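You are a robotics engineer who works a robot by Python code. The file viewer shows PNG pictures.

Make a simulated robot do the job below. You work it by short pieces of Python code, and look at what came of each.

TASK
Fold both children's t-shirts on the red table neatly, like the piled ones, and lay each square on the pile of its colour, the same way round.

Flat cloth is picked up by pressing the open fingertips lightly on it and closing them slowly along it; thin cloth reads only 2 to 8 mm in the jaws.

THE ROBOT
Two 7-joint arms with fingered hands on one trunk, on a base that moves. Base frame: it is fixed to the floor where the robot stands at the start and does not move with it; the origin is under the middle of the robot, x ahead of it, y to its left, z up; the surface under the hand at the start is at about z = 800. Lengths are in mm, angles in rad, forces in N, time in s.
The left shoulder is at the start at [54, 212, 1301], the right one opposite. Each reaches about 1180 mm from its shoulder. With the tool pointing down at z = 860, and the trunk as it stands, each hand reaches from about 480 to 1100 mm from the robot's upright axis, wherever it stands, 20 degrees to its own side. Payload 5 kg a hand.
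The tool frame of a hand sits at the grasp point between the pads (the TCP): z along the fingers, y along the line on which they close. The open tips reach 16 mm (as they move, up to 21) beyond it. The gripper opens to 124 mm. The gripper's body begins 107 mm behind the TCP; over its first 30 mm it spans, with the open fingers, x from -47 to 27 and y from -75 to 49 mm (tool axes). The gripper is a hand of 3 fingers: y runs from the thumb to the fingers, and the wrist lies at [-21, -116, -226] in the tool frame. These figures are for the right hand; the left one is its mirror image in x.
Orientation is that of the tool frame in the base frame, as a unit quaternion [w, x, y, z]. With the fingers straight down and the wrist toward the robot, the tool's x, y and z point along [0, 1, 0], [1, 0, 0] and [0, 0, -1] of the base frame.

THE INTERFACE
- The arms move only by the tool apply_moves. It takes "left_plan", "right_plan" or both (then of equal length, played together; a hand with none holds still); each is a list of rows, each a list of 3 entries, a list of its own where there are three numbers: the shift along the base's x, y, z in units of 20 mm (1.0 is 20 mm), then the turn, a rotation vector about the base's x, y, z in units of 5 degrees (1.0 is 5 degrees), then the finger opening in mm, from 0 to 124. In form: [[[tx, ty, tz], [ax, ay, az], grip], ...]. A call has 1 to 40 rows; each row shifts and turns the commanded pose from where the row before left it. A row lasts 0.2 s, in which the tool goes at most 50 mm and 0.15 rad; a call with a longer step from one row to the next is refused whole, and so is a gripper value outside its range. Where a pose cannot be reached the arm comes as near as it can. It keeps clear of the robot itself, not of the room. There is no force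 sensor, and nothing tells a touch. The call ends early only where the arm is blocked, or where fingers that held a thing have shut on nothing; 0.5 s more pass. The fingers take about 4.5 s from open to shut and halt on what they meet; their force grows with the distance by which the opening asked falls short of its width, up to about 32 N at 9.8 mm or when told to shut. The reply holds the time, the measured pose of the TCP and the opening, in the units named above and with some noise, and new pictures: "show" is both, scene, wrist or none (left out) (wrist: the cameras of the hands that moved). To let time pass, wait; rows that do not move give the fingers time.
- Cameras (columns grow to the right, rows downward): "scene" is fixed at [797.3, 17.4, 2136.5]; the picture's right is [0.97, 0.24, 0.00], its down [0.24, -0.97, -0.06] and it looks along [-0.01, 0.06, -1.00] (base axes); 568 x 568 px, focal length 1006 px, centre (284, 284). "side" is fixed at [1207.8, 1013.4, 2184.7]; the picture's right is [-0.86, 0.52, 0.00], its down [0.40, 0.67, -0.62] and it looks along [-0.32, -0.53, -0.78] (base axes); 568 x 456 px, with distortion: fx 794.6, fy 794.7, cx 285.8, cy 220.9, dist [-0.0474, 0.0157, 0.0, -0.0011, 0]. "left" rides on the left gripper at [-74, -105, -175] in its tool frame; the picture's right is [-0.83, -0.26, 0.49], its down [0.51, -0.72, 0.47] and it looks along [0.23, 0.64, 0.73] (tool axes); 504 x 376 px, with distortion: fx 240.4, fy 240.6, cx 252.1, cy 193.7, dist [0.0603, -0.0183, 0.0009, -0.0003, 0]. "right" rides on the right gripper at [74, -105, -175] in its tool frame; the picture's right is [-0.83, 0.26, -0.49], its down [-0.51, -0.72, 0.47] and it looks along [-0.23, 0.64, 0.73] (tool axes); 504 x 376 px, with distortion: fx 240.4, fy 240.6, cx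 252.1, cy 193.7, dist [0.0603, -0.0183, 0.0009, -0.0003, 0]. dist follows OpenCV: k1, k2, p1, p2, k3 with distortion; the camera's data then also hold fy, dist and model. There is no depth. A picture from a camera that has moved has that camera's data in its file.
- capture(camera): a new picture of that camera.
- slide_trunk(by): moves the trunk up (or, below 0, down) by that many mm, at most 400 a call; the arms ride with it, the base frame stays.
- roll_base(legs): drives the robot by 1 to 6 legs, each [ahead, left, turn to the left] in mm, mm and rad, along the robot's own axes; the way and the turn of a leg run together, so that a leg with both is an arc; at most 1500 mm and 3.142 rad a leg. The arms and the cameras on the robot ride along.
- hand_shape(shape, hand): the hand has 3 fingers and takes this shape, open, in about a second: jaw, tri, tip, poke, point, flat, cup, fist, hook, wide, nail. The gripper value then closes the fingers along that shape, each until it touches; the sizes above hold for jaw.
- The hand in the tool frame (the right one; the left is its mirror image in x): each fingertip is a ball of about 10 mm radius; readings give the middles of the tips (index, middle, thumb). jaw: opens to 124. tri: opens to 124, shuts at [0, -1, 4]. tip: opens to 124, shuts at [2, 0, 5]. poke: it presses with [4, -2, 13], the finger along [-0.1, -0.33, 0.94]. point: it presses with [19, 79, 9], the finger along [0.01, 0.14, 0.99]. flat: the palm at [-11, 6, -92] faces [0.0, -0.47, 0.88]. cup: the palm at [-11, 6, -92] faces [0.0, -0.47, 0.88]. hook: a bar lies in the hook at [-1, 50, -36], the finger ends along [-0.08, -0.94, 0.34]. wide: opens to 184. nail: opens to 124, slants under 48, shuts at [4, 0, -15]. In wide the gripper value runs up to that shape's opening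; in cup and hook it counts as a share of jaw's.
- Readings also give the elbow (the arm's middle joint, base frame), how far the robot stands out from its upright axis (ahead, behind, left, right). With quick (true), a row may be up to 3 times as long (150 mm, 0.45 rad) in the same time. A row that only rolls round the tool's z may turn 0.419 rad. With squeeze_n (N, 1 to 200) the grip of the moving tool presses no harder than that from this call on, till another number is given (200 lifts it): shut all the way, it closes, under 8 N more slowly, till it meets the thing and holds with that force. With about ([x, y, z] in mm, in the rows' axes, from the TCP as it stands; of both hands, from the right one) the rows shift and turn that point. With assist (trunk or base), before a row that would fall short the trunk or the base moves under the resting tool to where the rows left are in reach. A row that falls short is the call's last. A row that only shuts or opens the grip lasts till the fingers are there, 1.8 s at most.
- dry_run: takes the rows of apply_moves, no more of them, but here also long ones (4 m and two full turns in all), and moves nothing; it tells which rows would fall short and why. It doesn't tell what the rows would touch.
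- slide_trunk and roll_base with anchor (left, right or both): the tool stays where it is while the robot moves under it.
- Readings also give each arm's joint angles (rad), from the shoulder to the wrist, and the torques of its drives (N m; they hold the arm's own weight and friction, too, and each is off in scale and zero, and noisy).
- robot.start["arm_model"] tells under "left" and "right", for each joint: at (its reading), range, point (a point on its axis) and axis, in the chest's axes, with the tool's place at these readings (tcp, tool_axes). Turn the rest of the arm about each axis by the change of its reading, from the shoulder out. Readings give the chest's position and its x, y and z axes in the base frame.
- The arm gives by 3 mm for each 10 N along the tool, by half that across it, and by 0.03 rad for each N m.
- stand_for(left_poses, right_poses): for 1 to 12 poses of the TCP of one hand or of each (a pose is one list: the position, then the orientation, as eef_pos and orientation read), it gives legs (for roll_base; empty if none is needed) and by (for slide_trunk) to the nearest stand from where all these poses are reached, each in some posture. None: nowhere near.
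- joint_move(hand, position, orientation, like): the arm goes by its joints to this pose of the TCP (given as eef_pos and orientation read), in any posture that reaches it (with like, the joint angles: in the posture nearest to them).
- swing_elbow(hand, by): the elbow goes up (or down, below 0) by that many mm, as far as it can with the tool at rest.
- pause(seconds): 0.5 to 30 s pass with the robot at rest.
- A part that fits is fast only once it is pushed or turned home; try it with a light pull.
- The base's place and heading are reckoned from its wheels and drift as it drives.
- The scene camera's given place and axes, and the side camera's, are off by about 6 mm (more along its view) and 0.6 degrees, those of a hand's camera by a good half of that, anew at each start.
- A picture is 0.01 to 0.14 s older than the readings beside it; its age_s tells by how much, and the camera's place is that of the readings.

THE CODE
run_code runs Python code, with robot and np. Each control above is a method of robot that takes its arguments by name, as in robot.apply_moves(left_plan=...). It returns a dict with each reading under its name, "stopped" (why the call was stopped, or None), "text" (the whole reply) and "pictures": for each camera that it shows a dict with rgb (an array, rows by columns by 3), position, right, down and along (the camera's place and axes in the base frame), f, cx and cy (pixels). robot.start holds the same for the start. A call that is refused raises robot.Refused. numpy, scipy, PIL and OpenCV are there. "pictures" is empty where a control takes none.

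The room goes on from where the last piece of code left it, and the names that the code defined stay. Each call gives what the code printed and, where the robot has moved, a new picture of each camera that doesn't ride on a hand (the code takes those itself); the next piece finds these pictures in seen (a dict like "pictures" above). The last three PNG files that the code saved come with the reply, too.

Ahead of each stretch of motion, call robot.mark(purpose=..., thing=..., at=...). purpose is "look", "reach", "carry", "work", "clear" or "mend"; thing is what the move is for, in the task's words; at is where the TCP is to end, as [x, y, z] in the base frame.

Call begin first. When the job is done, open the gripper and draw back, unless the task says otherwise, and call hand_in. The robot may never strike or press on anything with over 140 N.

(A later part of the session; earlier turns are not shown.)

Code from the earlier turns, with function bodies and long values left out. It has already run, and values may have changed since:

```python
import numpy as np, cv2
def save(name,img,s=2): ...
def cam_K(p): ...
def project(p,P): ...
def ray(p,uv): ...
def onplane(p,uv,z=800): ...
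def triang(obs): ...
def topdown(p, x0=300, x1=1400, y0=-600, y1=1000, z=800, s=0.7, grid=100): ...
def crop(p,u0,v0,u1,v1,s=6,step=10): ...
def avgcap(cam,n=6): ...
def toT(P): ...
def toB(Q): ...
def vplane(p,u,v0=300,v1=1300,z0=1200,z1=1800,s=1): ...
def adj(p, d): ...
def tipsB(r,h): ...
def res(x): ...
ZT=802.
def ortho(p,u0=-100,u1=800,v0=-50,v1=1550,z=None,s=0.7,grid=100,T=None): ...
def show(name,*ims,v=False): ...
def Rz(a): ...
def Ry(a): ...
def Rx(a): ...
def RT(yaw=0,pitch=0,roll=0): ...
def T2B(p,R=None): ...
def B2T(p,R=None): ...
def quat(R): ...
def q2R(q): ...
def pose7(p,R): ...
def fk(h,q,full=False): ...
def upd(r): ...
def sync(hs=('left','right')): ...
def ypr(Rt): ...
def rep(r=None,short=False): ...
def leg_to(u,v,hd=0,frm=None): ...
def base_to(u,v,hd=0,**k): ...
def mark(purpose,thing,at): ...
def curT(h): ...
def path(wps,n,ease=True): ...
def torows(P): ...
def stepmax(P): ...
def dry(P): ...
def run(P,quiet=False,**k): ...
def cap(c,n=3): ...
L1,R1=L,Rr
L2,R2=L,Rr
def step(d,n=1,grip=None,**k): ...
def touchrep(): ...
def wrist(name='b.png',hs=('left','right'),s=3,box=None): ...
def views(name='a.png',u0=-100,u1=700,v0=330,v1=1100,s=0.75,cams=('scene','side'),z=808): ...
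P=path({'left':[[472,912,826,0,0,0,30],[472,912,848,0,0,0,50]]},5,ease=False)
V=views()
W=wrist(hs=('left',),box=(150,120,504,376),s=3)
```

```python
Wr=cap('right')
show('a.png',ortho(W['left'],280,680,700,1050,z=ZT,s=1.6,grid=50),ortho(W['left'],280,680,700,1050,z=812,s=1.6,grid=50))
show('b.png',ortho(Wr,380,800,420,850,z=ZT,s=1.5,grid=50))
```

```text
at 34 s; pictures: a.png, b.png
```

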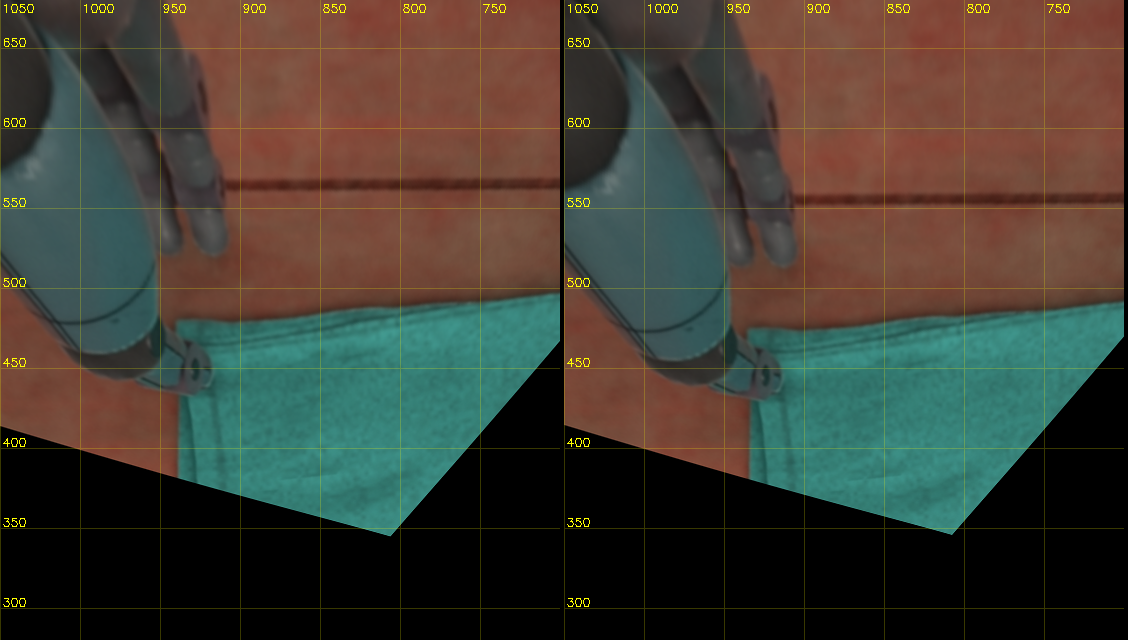

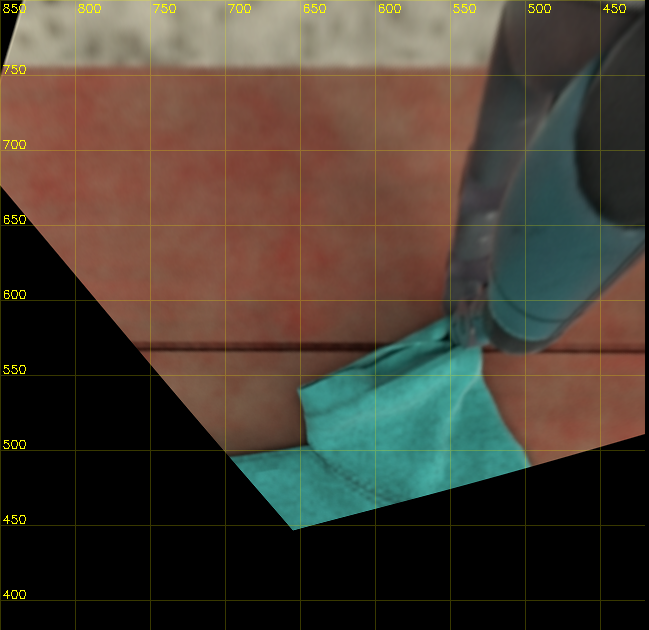

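```python
P=path({'left':[[465,908,826,0,0,0,44],[464,908,813,0,0,0,44]]},4); run(P,quiet=True); touchrep()
step({'left':(0,0,0)},n=8,grip=0);touchrep()
W=wrist(hs=('left',),box=(150,120,504,376),s=2.5)
show('a.png',*[ortho(L1,420,800,1080,1420,z=z,s=1.1,grid=50) for z in (802,850,865)])
show('c.png',*[ortho(L2,420,800,1080,1420,z=z,s=1.1,grid=50) for z in (802,850,865)])
```

```text
l cmd z 813.0 err [ 1.1 -0.7  3.5] op 44.6 tips [[-8.4, 32.2, 5.3], [15.6, 32.1, 5.8], [-0.2, -32.6, 2.7]] tq [31.6  4.2 13.6 10.  -0.2  0.9  0. ]
r cmd z 838.0 err [-0.1  0.1 -0.3] op 0.0 tips [[4.1, 9.1, 5.1], [-14.9, 3.6, 1.9], [-1.7, -4.2, 1.0]] tq [56.9  5.  10.2 14.6 -0.3  1.   0.1]
l cmd z 813.0 err [ 0.5 -1.4  2.3] op 7.7 tips [[-6.8, 13.3, 3.8], [15.1, 7.9, 1.8], [-0.5, -5.9, 0.6]] tq [32.9  7.1 13.8  9.2 -0.8  0.7 -0.1]
r cmd z 838.0 err [-0.6 -0.4 -0.2] op 0.0 tips [[4.1, 9.1, 5.1], [-14.9, 3.6, 1.9], [-1.7, -4.2, 1.0]] tq [57.2  5.   9.8 15.1 -0.4  0.9  0.1]
at 38 s; pictures: scene, side, b.png, a.png, c.png
```

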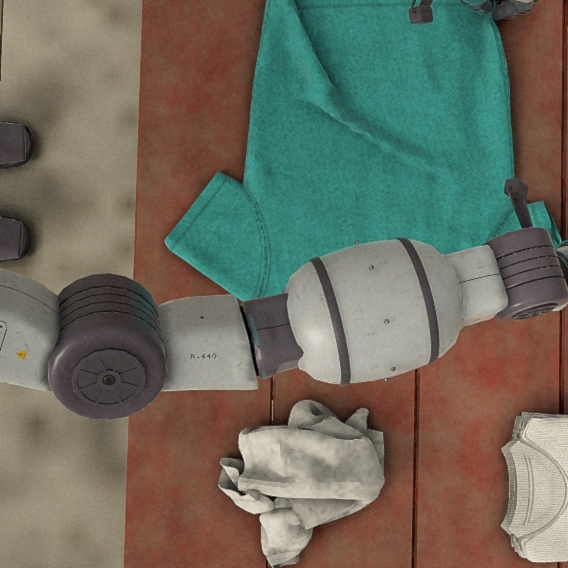

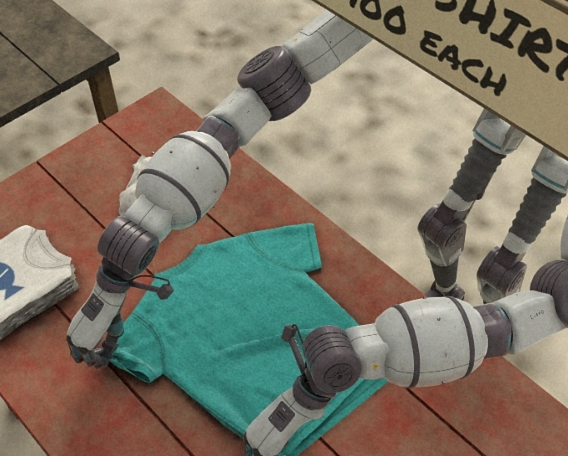

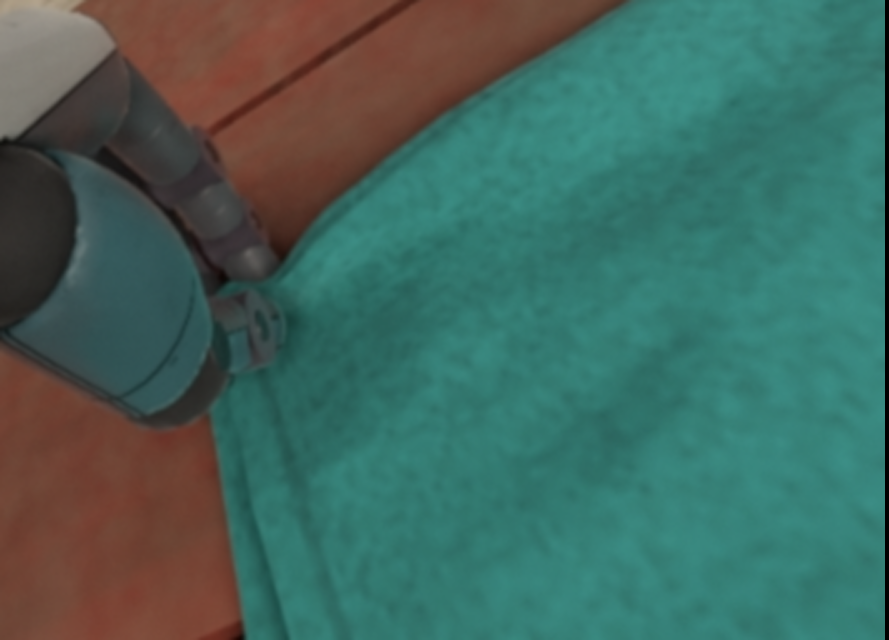

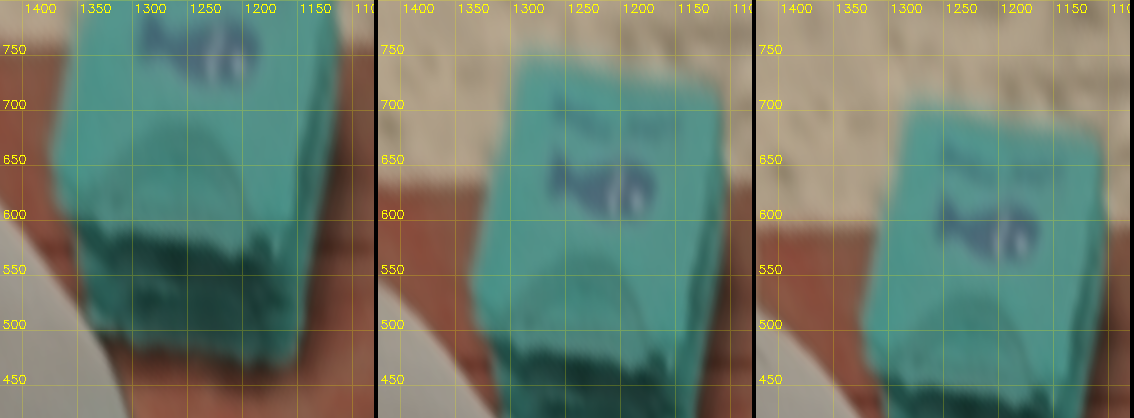

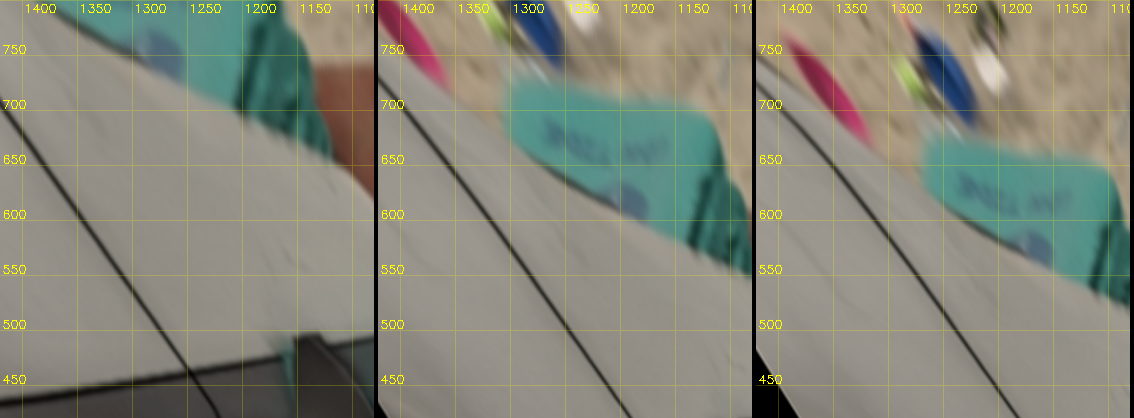

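```python
mark('work','teal t-shirt: fold the far side in',[260,555,835])
P=path({'right':[[566,550,880,0,0,0,0],[552,550,945,0,0,0,0]],'left':[[476,908,868,0,0,0,0],[490,906,950,0,0,0,0]]},8)
dry(P); run(P)
V=views()
W=wrist(box=(0,0,504,376),s=1.5)
```

```text
step [23.259  0.   ]
every row is in reach
left [490.  905.9 949.9] ypr [-0.2  0.1 -0.1] err [-0.  -0.1 -0.1] open 2.6 elbow [ -11. 1127. 1084.] q [ 1.39  0.39 -0.8   1.22  0.56 -1.27  0.55]
right [552.  549.1 944.4] ypr [-0.2  0.1  0.1] err [-0.  -0.9 -0.6] open 0.0 elbow [  14.  396. 1140.] q [ 1.53  0.38 -0.94  0.91  0.73 -1.08  0.43]
base [-463.8  756.3] -0.3 chest [-429.  760. 1308.] t 40.1
at 40 s; pictures: scene, side, a.png, b.png
```

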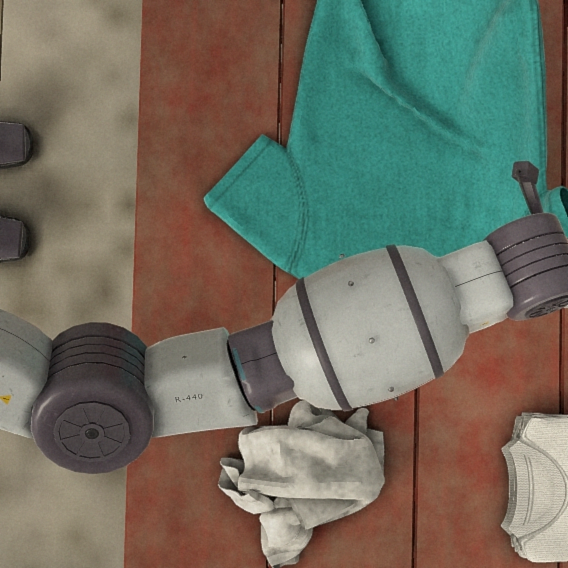

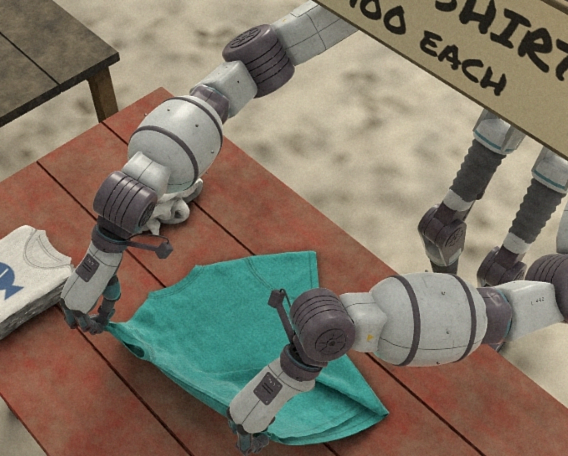

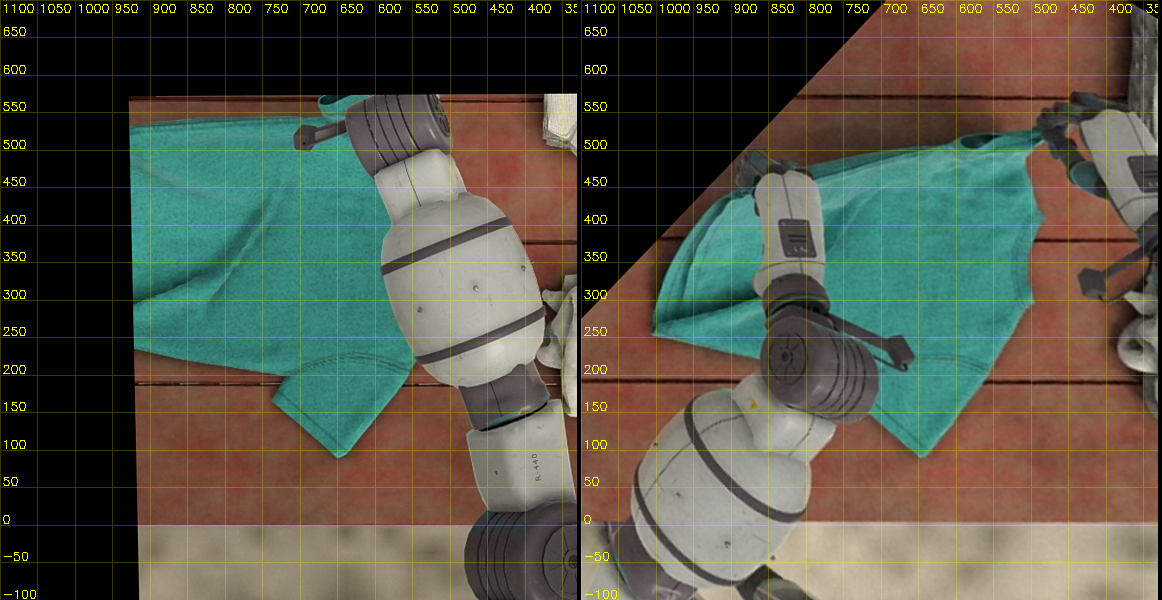

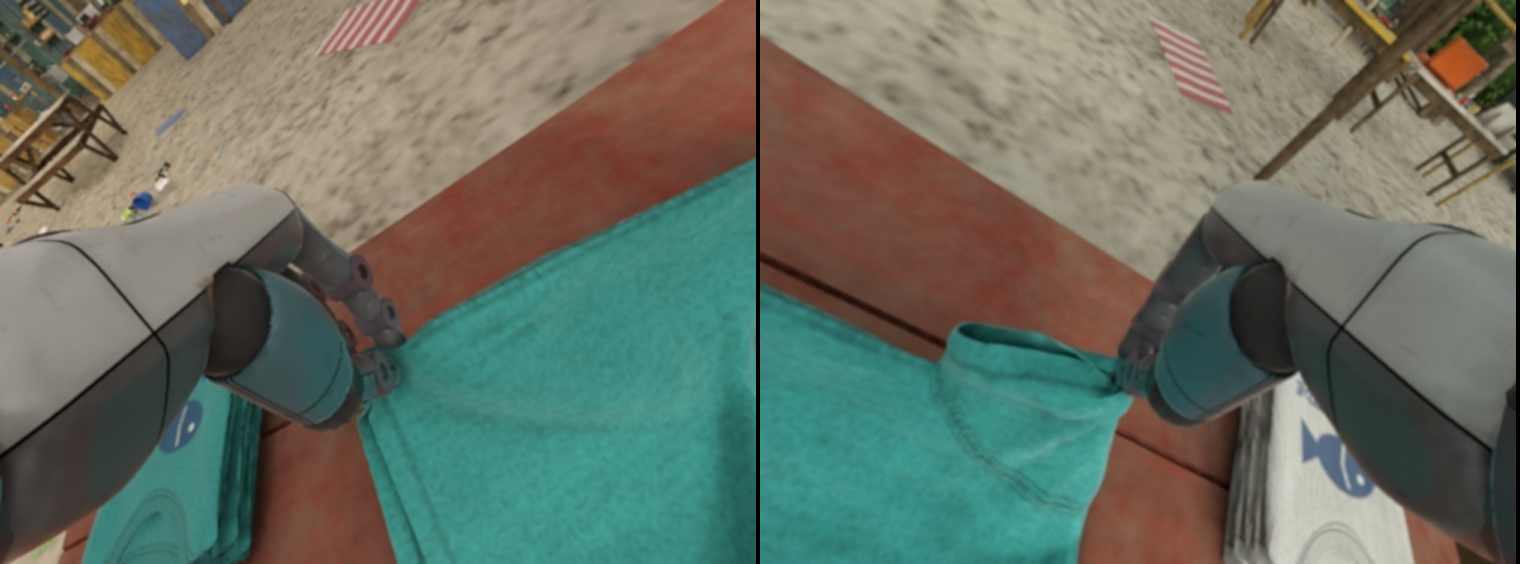

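```python
P=path({'right':[[515,562,945,-5,0,0,0],[466,577,945,-10,0,0,0]],'left':[[515,916,912,-5,0,0,0],[525,925,876,-10,0,0,0]]},7)
dry(P); run(P)
V=views(v1=1150)
W=wrist(box=(0,0,504,376),s=1.5)
```

```text
step [18.349  0.034]
every row is in reach
left [525.9 925.1 875.3] ypr [-9.7 -0.   0. ] err [ 0.9  0.1 -0.7] open 2.6 elbow [  -5. 1104. 1079.] q [ 1.38  0.34 -0.79  0.96  0.68 -1.04  0.24]
right [466.6 577.  944.3] ypr [-10.1   0.1   0.1] err [ 0.6  0.  -0.7] open 0.0 elbow [ -24.  346. 1103.] q [ 1.42  0.49 -0.96  1.32  0.57 -1.31  0.82]
base [-463.7  756.4] -0.3 chest [-429.  760. 1308.] t 42.4
at 42 s; pictures: scene, side, a.png, b.png
```

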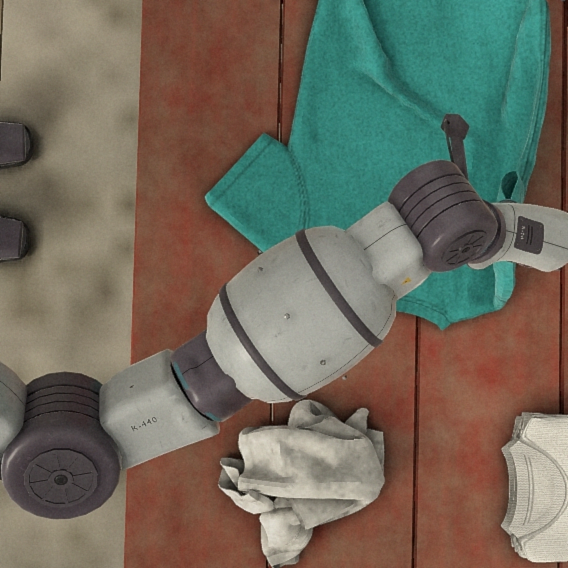

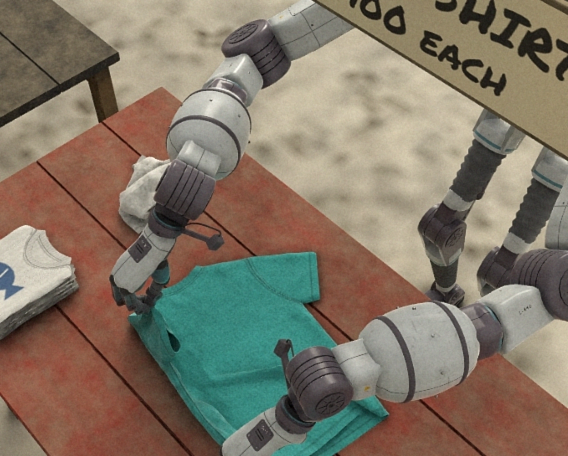

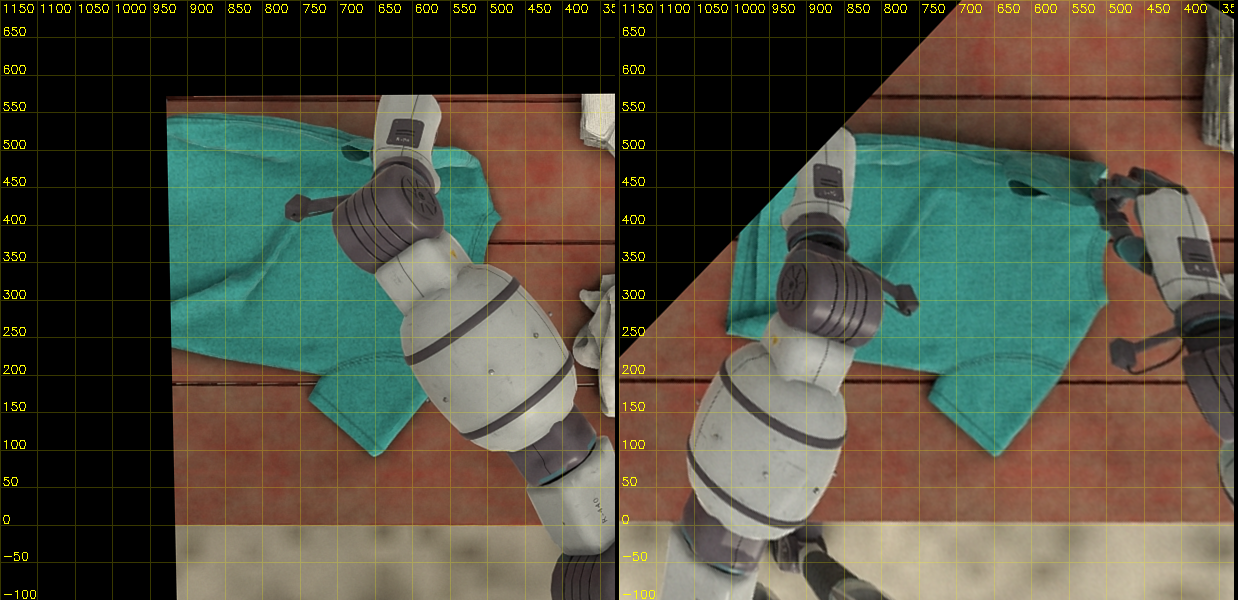

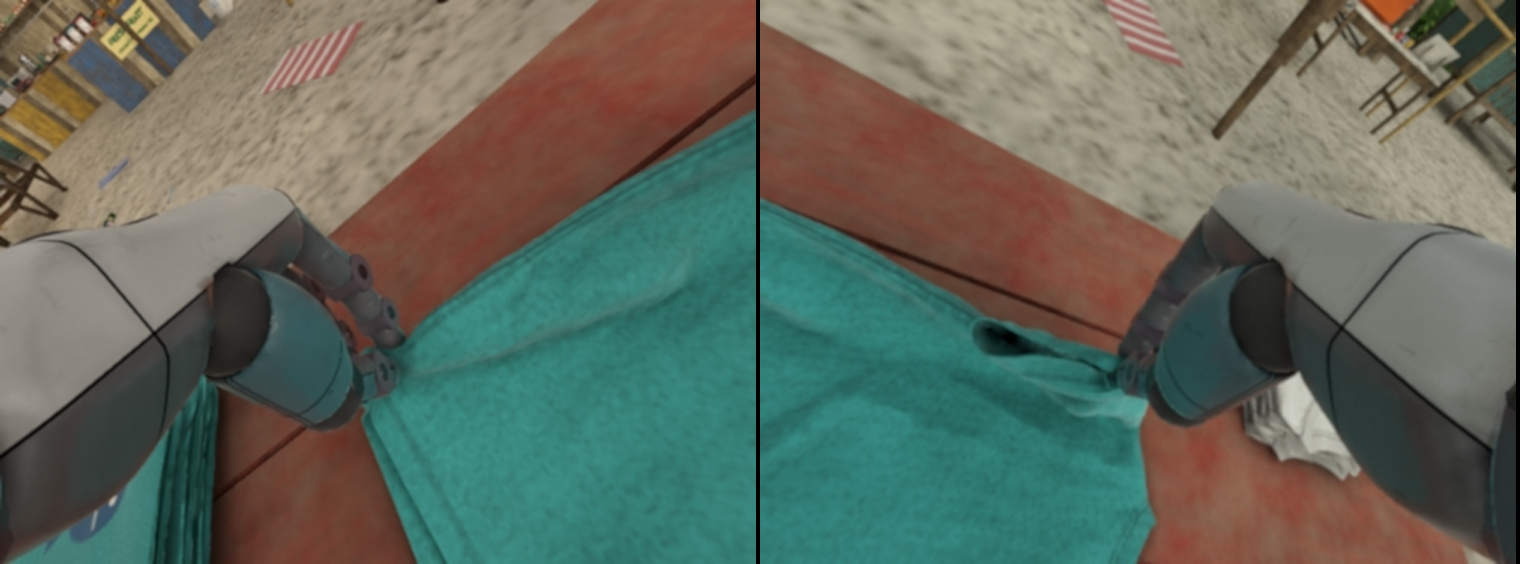

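```python
P=path({'right':[[410,588,935,-10,10,0,0],[348,599,885,-10,20,0,0],[314,605,836,-10,25,0,0]],
        'left':[[497,931,870,-10,10,0,0],[468,937,850,-10,20,0,0],[452,940,830,-10,25,0,0]]},10)
dry(P); run(P)
V=views(v1=1150)
W=wrist(box=(0,0,504,376),s=1.5)
```

```text
step [27.751  0.075]
every row is in reach
left [452.4 939.  829.5] ypr [-9.9 25.1 -0.2] err [ 0.4 -1.  -0.5] open 2.4 elbow [-139. 1192.  972.] q [ 0.99  0.53 -0.7   1.44  0.26 -0.66  0.57]
right [313.8 604.6 835. ] ypr [-9.8 25.1 -0.2] err [-0.2 -0.4 -1. ] open 0.0 elbow [-160.  270. 1001.] q [ 1.02  0.68 -1.07  1.84 -0.15 -1.21  1.33]
base [-463.8  756.3] -0.3 chest [-429.  760. 1308.] t 44.9
at 45 s; pictures: scene, side, a.png, b.png
```

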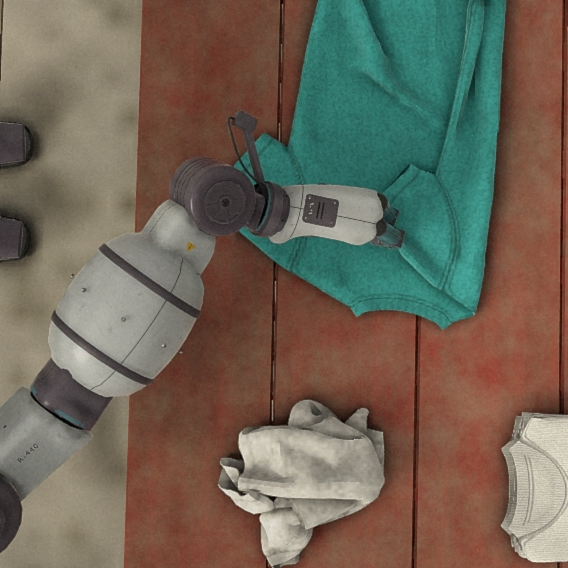

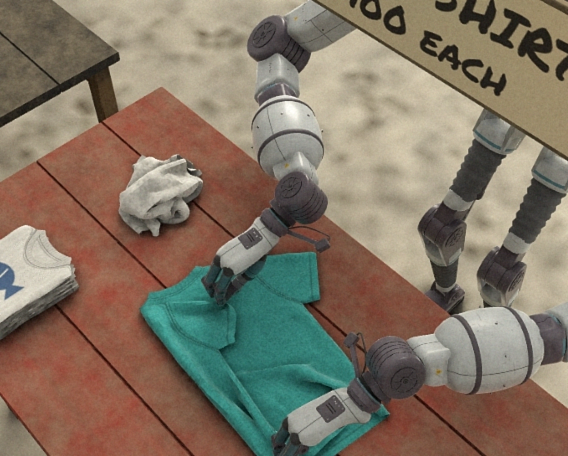

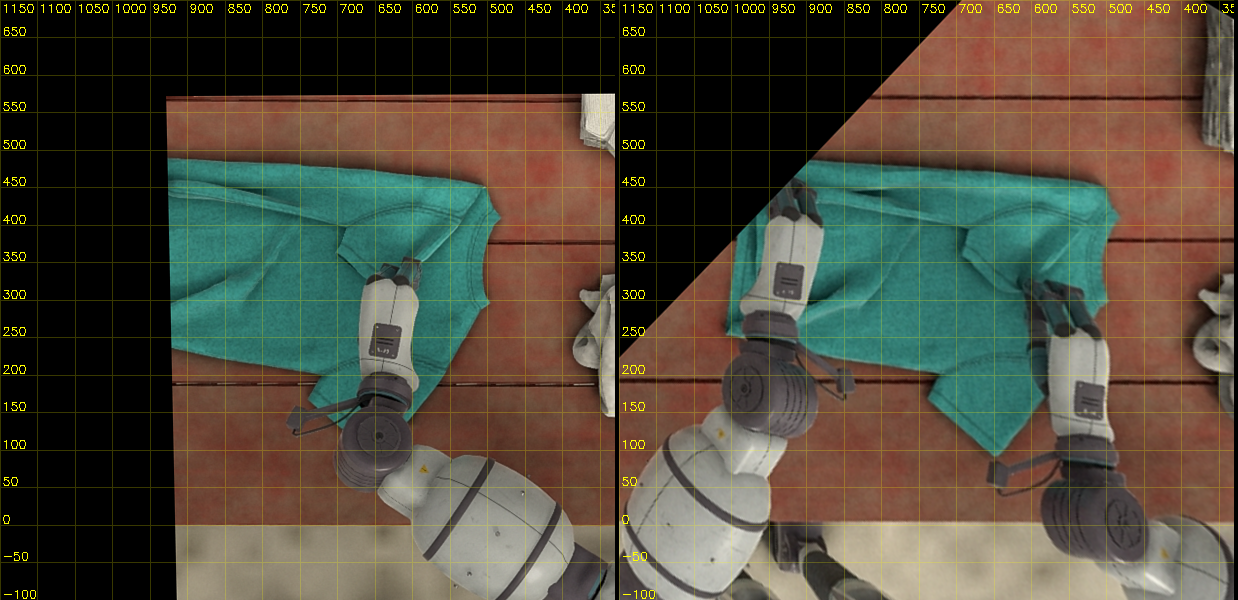

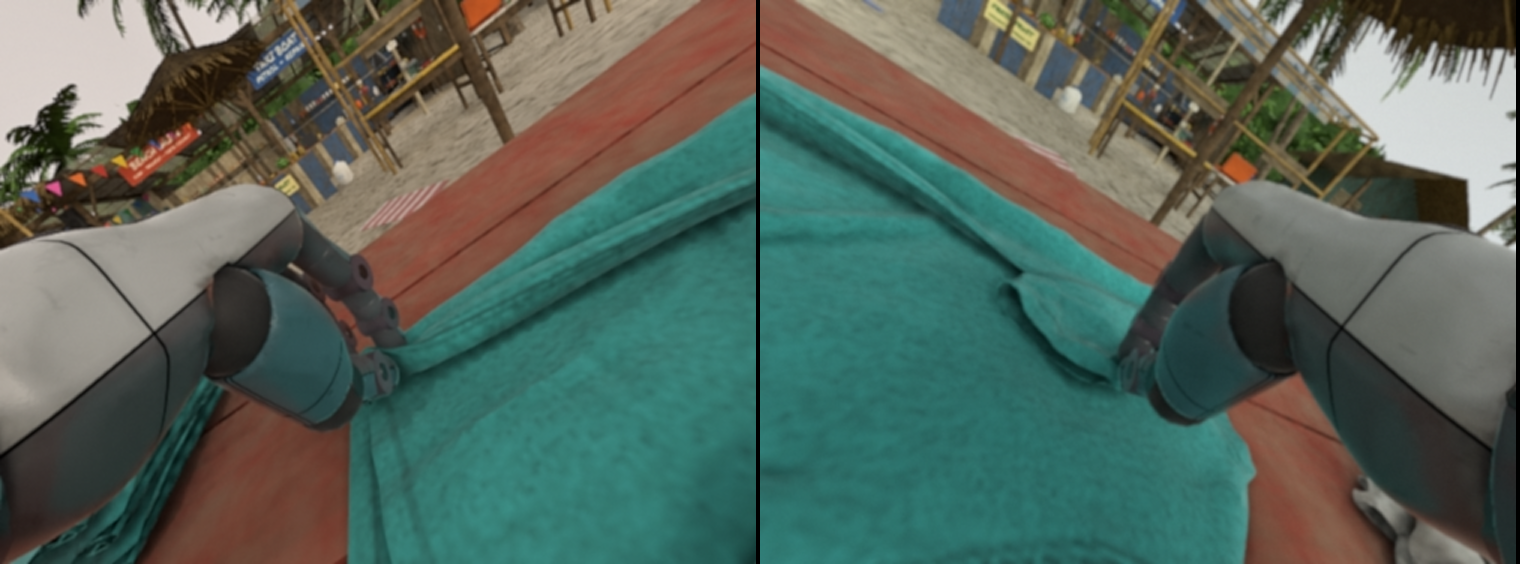

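```python
P=path({'left':[[430,943,842,-10,25,0,0],[410,946,831,-10,25,0,0]]},4); run(P,quiet=True)
def release(hs,op=36,back=45,up=25,n_open=4,n_back=4,keep='thumb'):
    P={}
    for h in hs:
        c=curT(h);R=RT(*c[3:6]);A=[]
        sg={'thumb':1,'fingers':-1,None:0}[keep[h] if isinstance(keep,dict) else keep]
        for i in range(n_open):
            e=c.copy();f=(i+1)/n_open;e[6]=op*min(1,f*1.3);e[:3]+=sg*R[:,1]*op/2*f;A.append(e)
        c=A[-1]
        for i in range(n_back):
            e=c.copy();f=(i+1)/n_back;e[:3]+=(-R[:,2]*back+np.array([0,0,up]))*f;A.append(e)
        P[h]=np.array(A)
    return P
mark('clear','teal t-shirt',[400,946,900])
run(release(['left','right']))
V=views(v1=1150)
W=wrist(box=(0,0,504,376),s=1.5)
```

```text
left [407.9 946.  903.5] ypr [-9.9 25.  -0.1] err [ 0.6 -0.5 -0.9] open 34.1 elbow [-157. 1232.  986.] q [ 0.97  0.62 -0.66  1.68  0.3  -0.83  0.6 ]
right [311.4 605.5 908.2] ypr [-9.9 25.  -0.1] err [ 0.   0.  -1.2] open 35.4 elbow [-147.  261. 1023.] q [ 1.08  0.7  -1.03  1.95 -0.05 -1.31  1.26]
base [-463.8  756.3] -0.3 chest [-429.  760. 1308.] t 48.9
at 49 s; pictures: scene, side, a.png, b.png
```

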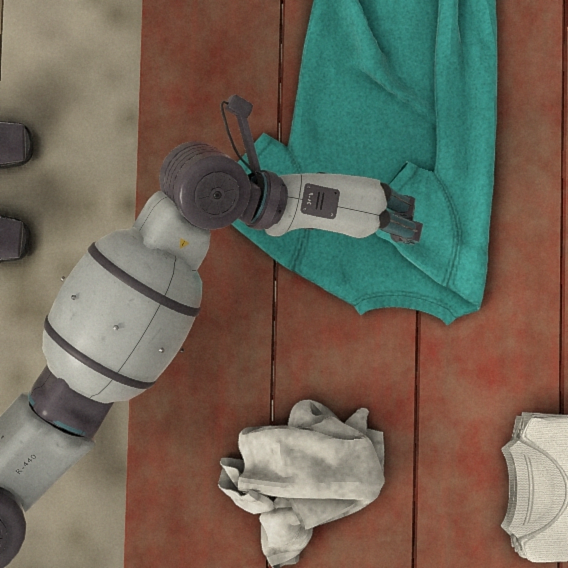

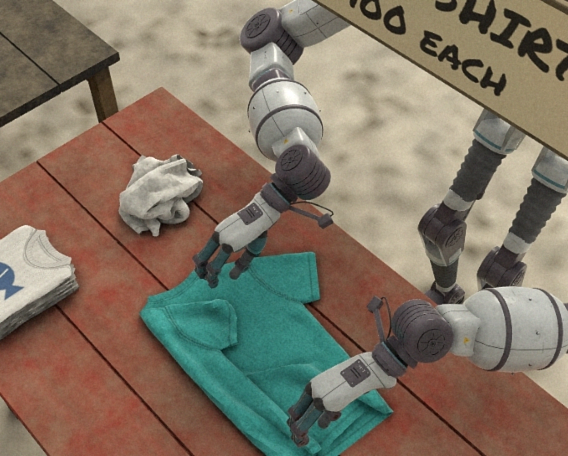

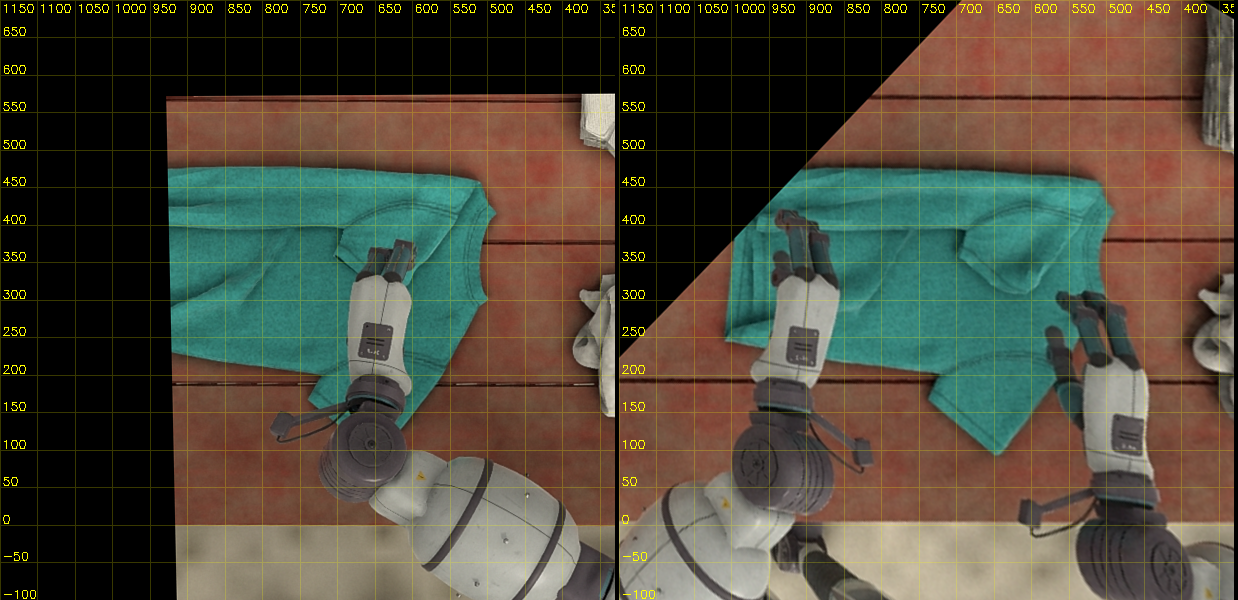

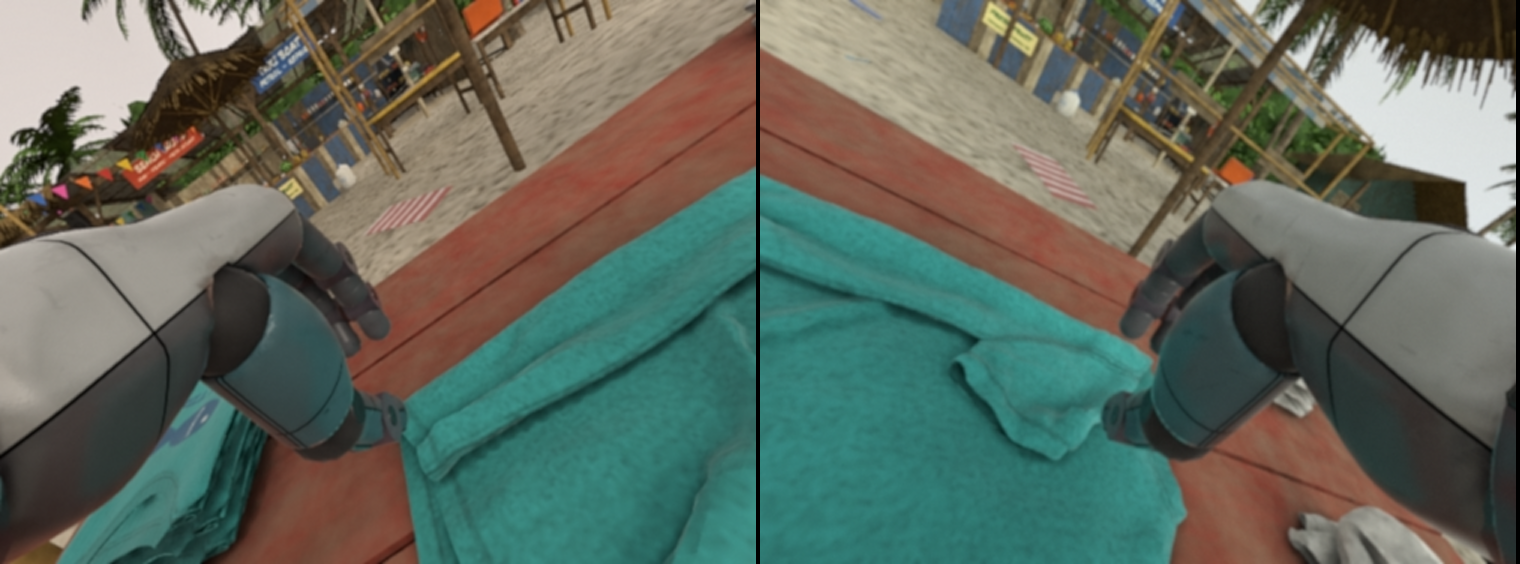

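```python
mark('reach','teal t-shirt: near hem corner',[255,985,815])
P=path({'right':[[370,760,925,25,12,0,20],[440,925,870,60,0,0,12]],
        'left':[[320,975,890,-10,12,0,40],[250,988,856,-10,0,0,44]]},14)
if dry(P):
    run(P)
    V=views(v1=1150)
    W=wrist(box=(0,0,504,376),s=1.5)
    show('c.png',ortho(W['left'],150,550,750,1100,z=808,s=1.6,grid=50),ortho(W['right'],150,550,750,1100,z=808,s=1.6,grid=50))
```

```text
step [33.832  0.113]
every row is in reach
left [250.8 987.8 855.6] ypr [-10.   -0.1  -0.1] err [ 0.8 -0.2 -0.4] open 41.6 elbow [-204. 1300. 1017.] q [ 0.91  0.8  -0.7   1.9   0.62 -1.22  0.59]
right [440.3 924.5 870. ] ypr [60.1 -0.2  0.1] err [ 0.3 -0.5  0. ] open 12.2 elbow [  38.  563. 1135.] q [ 1.56  0.03 -1.22  0.77  1.35 -0.93 -0.47]
base [-463.8  756.3] -0.3 chest [-429.  760. 1308.] t 52.1
at 52 s; pictures: scene, side, a.png, b.png, c.png
```

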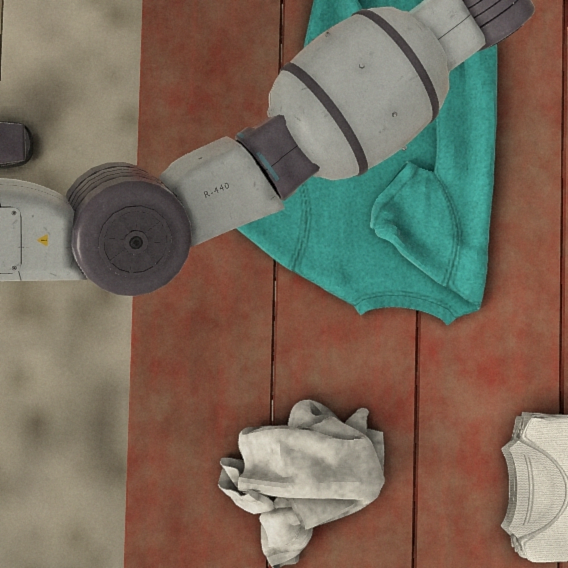

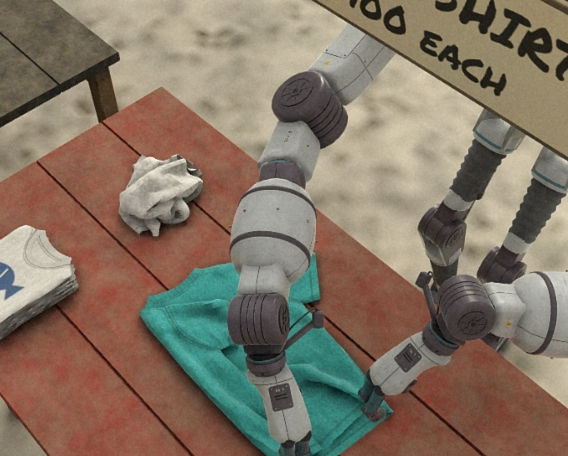

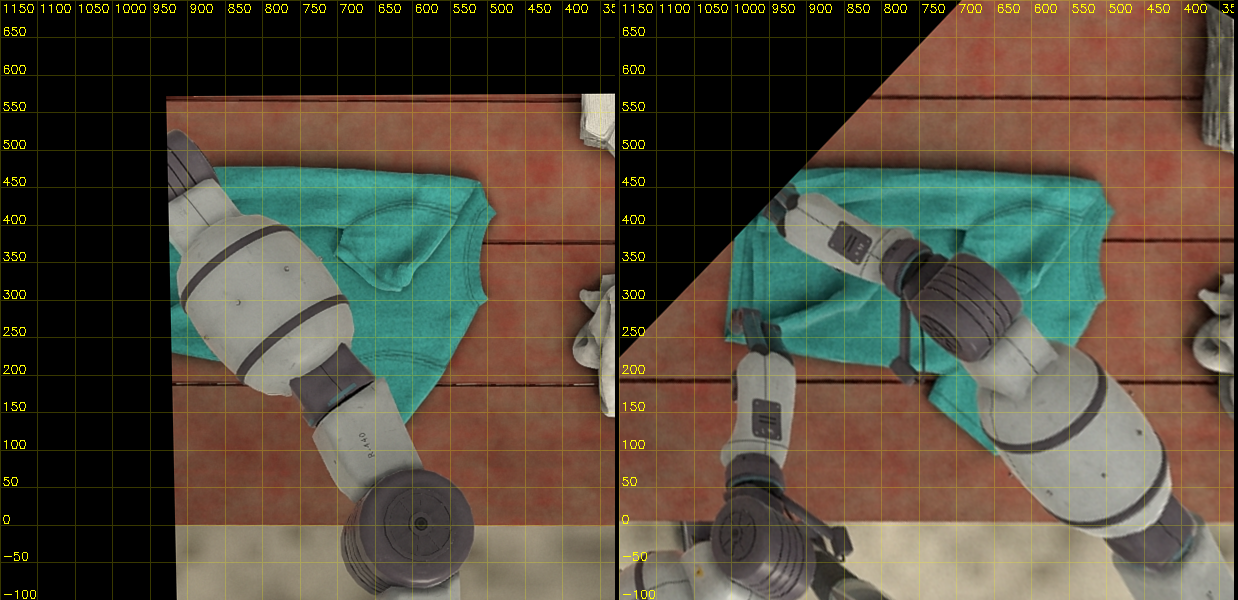

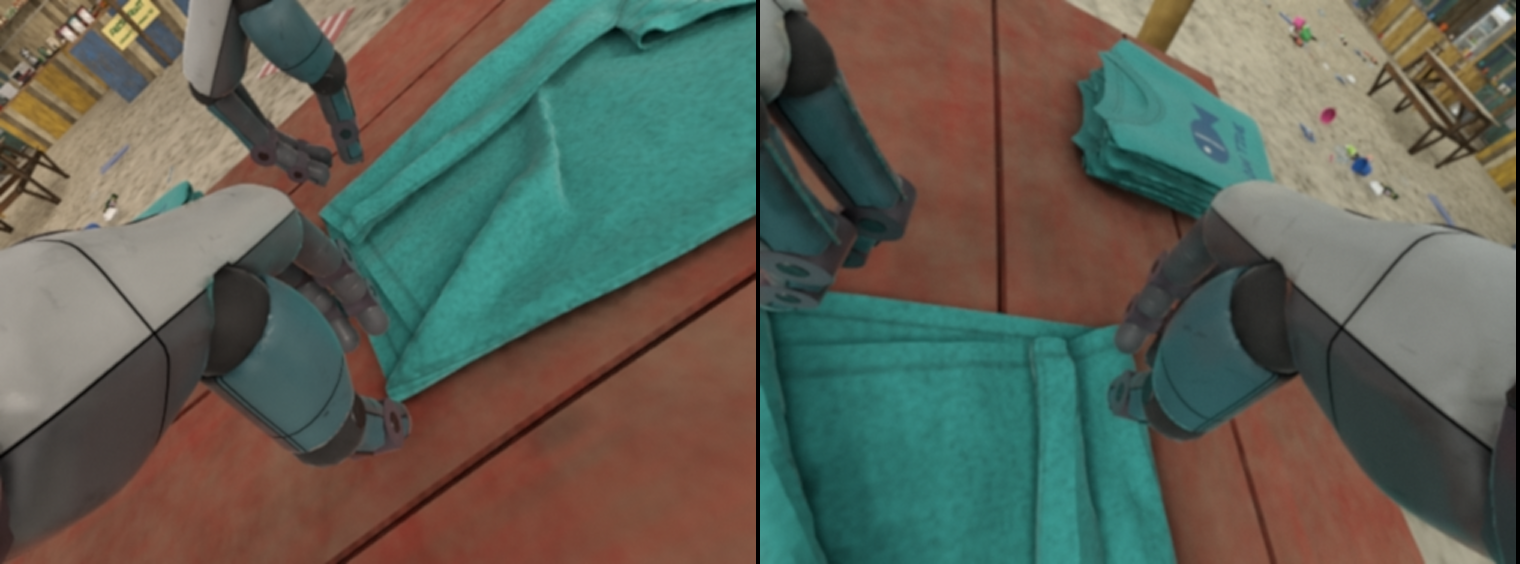

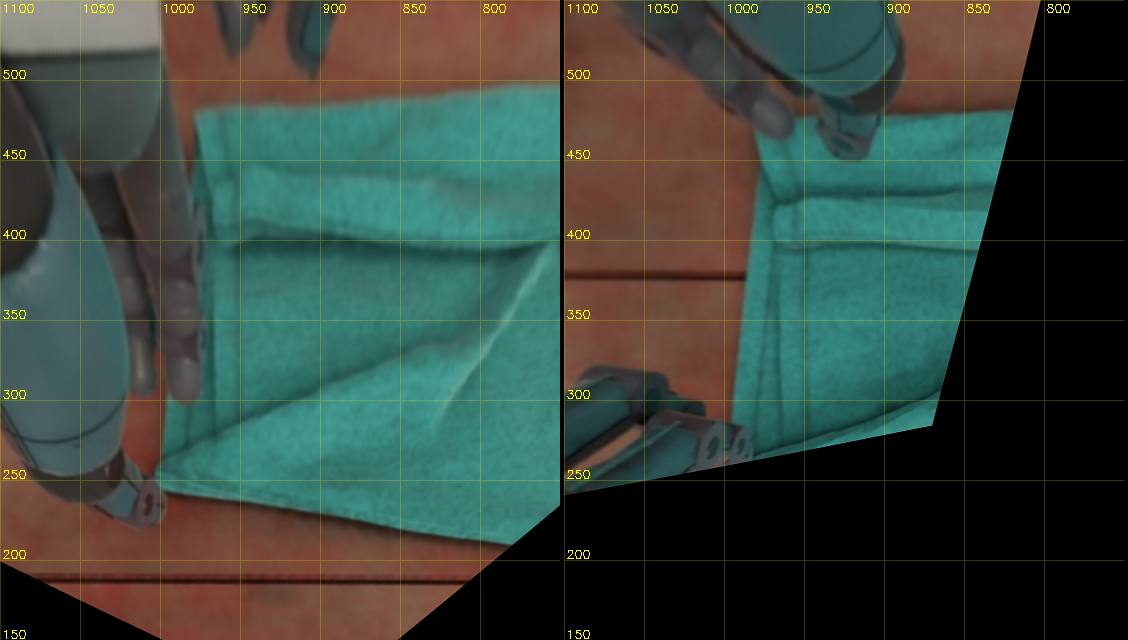

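```python
Rpile=W['right']
mark('mend','teal t-shirt: pleat at the hem',[405,940,824])
P=path({'right':[[412,938,848,25,0,0,40],[405,938,823.5,20,0,0,40]],
        'left':[[226,984,836,-15,0,0,40],[218,982,815,-15,0,0,40]]},8)
if dry(P):
    run(P); touchrep()
    W=wrist(box=(0,0,504,376),s=1.5)
```

```text
step [18.01   0.116]
every row is in reach
left [219.8 982.1 819.3] ypr [-15.    0.6   0.1] err [1.8 0.1 4.3] open 39.8 elbow [-230. 1313. 1015.] q [ 0.84  0.84 -0.73  1.93  0.61 -1.11  0.55]
right [404.7 937.9 823.4] ypr [20.1  0.1 -0.2] err [-0.3 -0.1 -0.1] open 39.0 elbow [  25.  539. 1101.] q [ 1.49  0.09 -1.38  1.08  0.68 -0.98  0.76]
base [-463.6  756.3] -0.3 chest [-430.  760. 1308.] t 54.2
l cmd z 815.0 err [1.8 0.1 4.3] op 39.8 tips [[-7.6, 29.8, 4.8], [15.1, 29.6, 5.0], [0.0, -31.5, 3.3]] tq [16.6 21.5 12.9  7.   0.6 -0.3  0. ]
r cmd z 823.5 err [-0.3 -0.1 -0.1] op 39.0 tips [[9.1, 28.8, 5.4], [-15.7, 29.6, 4.6], [0.1, -31.0, 4.1]] tq [50.3 -3.8 16.1 11.1 -0.7  0.9  0.1]
at 54 s; pictures: scene, side, b.png
```

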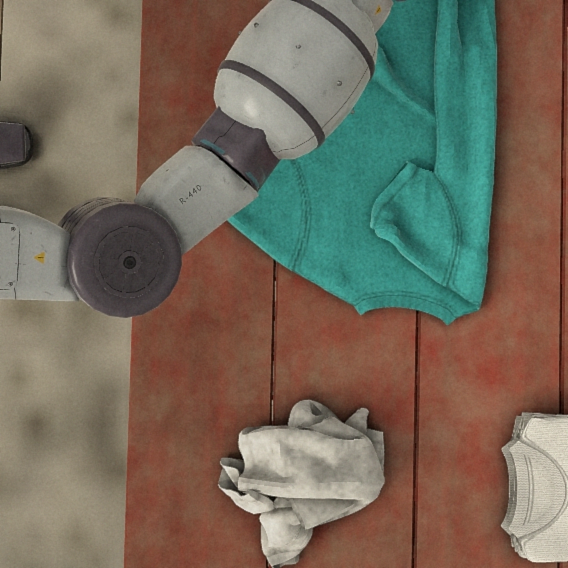

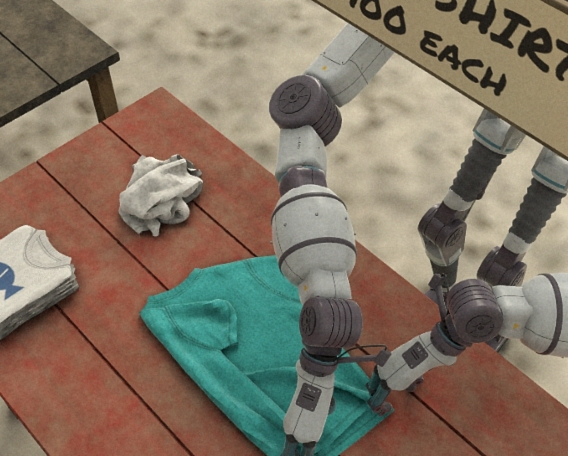

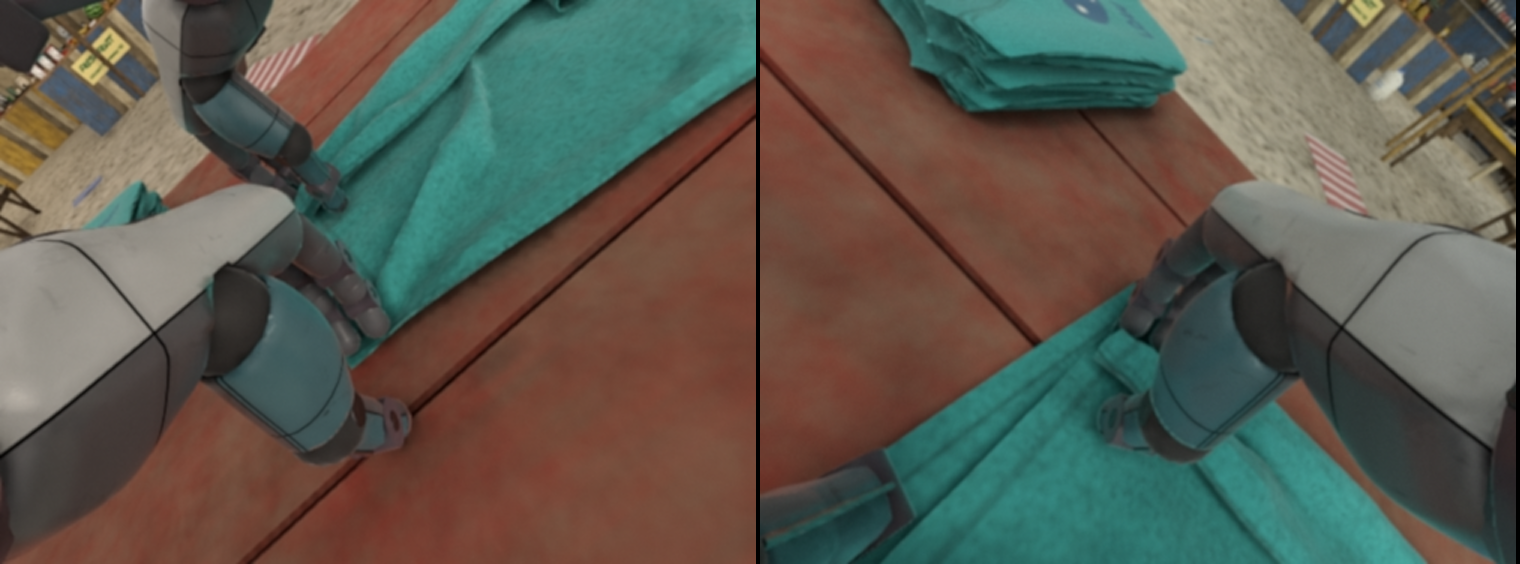

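```python
step({'right':(0,0,-2)});touchrep()
step({'right':(0,0,0)},n=7,grip=0);touchrep()
P=path({'right':[[425,936,858,20,0,0,0],[470,930,880,15,0,0,0]]},5); run(P)
W=wrist(box=(0,0,504,376),s=1.5)
```

```text
l cmd z 815.0 err [ 1.9 -0.   4. ] op 40.3 tips [[-7.6, 29.8, 4.8], [16.0, 30.0, 5.2], [0.0, -31.5, 3.3]] tq [16.6 20.8 12.6  7.8  0.7 -0.2  0. ]
r cmd z 821.5 err [ 0.1 -0.1  0.6] op 39.0 tips [[9.1, 28.8, 5.4], [-15.7, 29.6, 4.6], [0.1, -31.0, 4.1]] tq [49.6 -3.7 16.  10.2 -0.6  0.6  0.3]
l cmd z 815.0 err [1.5 0.1 4.1] op 39.7 tips [[-9.3, 29.0, 5.3], [15.0, 29.7, 5.5], [0.0, -31.5, 3.3]] tq [16.9 20.8 13.5  7.2  0.6  0.1  0.1]
r cmd z 821.5 err [0.3 0.1 0.2] op 4.6 tips [[5.3, 13.7, 5.0], [-15.3, 8.2, 3.2], [0.7, -3.6, 0.8]] tq [49.6 -2.7 15.4 10.6 -0.7  0.5  0.1]
left [219.5 982.  819.1] ypr [-15.    0.6   0. ] err [ 1.5 -0.   4.1] open 39.8 elbow [-231. 1313. 1014.] q [ 0.84  0.85 -0.72  1.93  0.61 -1.11  0.55]
right [470.2 929.7 879.4] ypr [15.  -0.1  0.1] err [ 0.2 -0.3 -0.6] open 4.6 elbow [  41.  579. 1142.] q [ 1.59  0.   -1.33  0.86  0.76 -0.99  0.69]
base [-463.8  756.3] -0.3 chest [-430.  760. 1307.] t 59.2
at 59 s; pictures: scene, side, b.png
```

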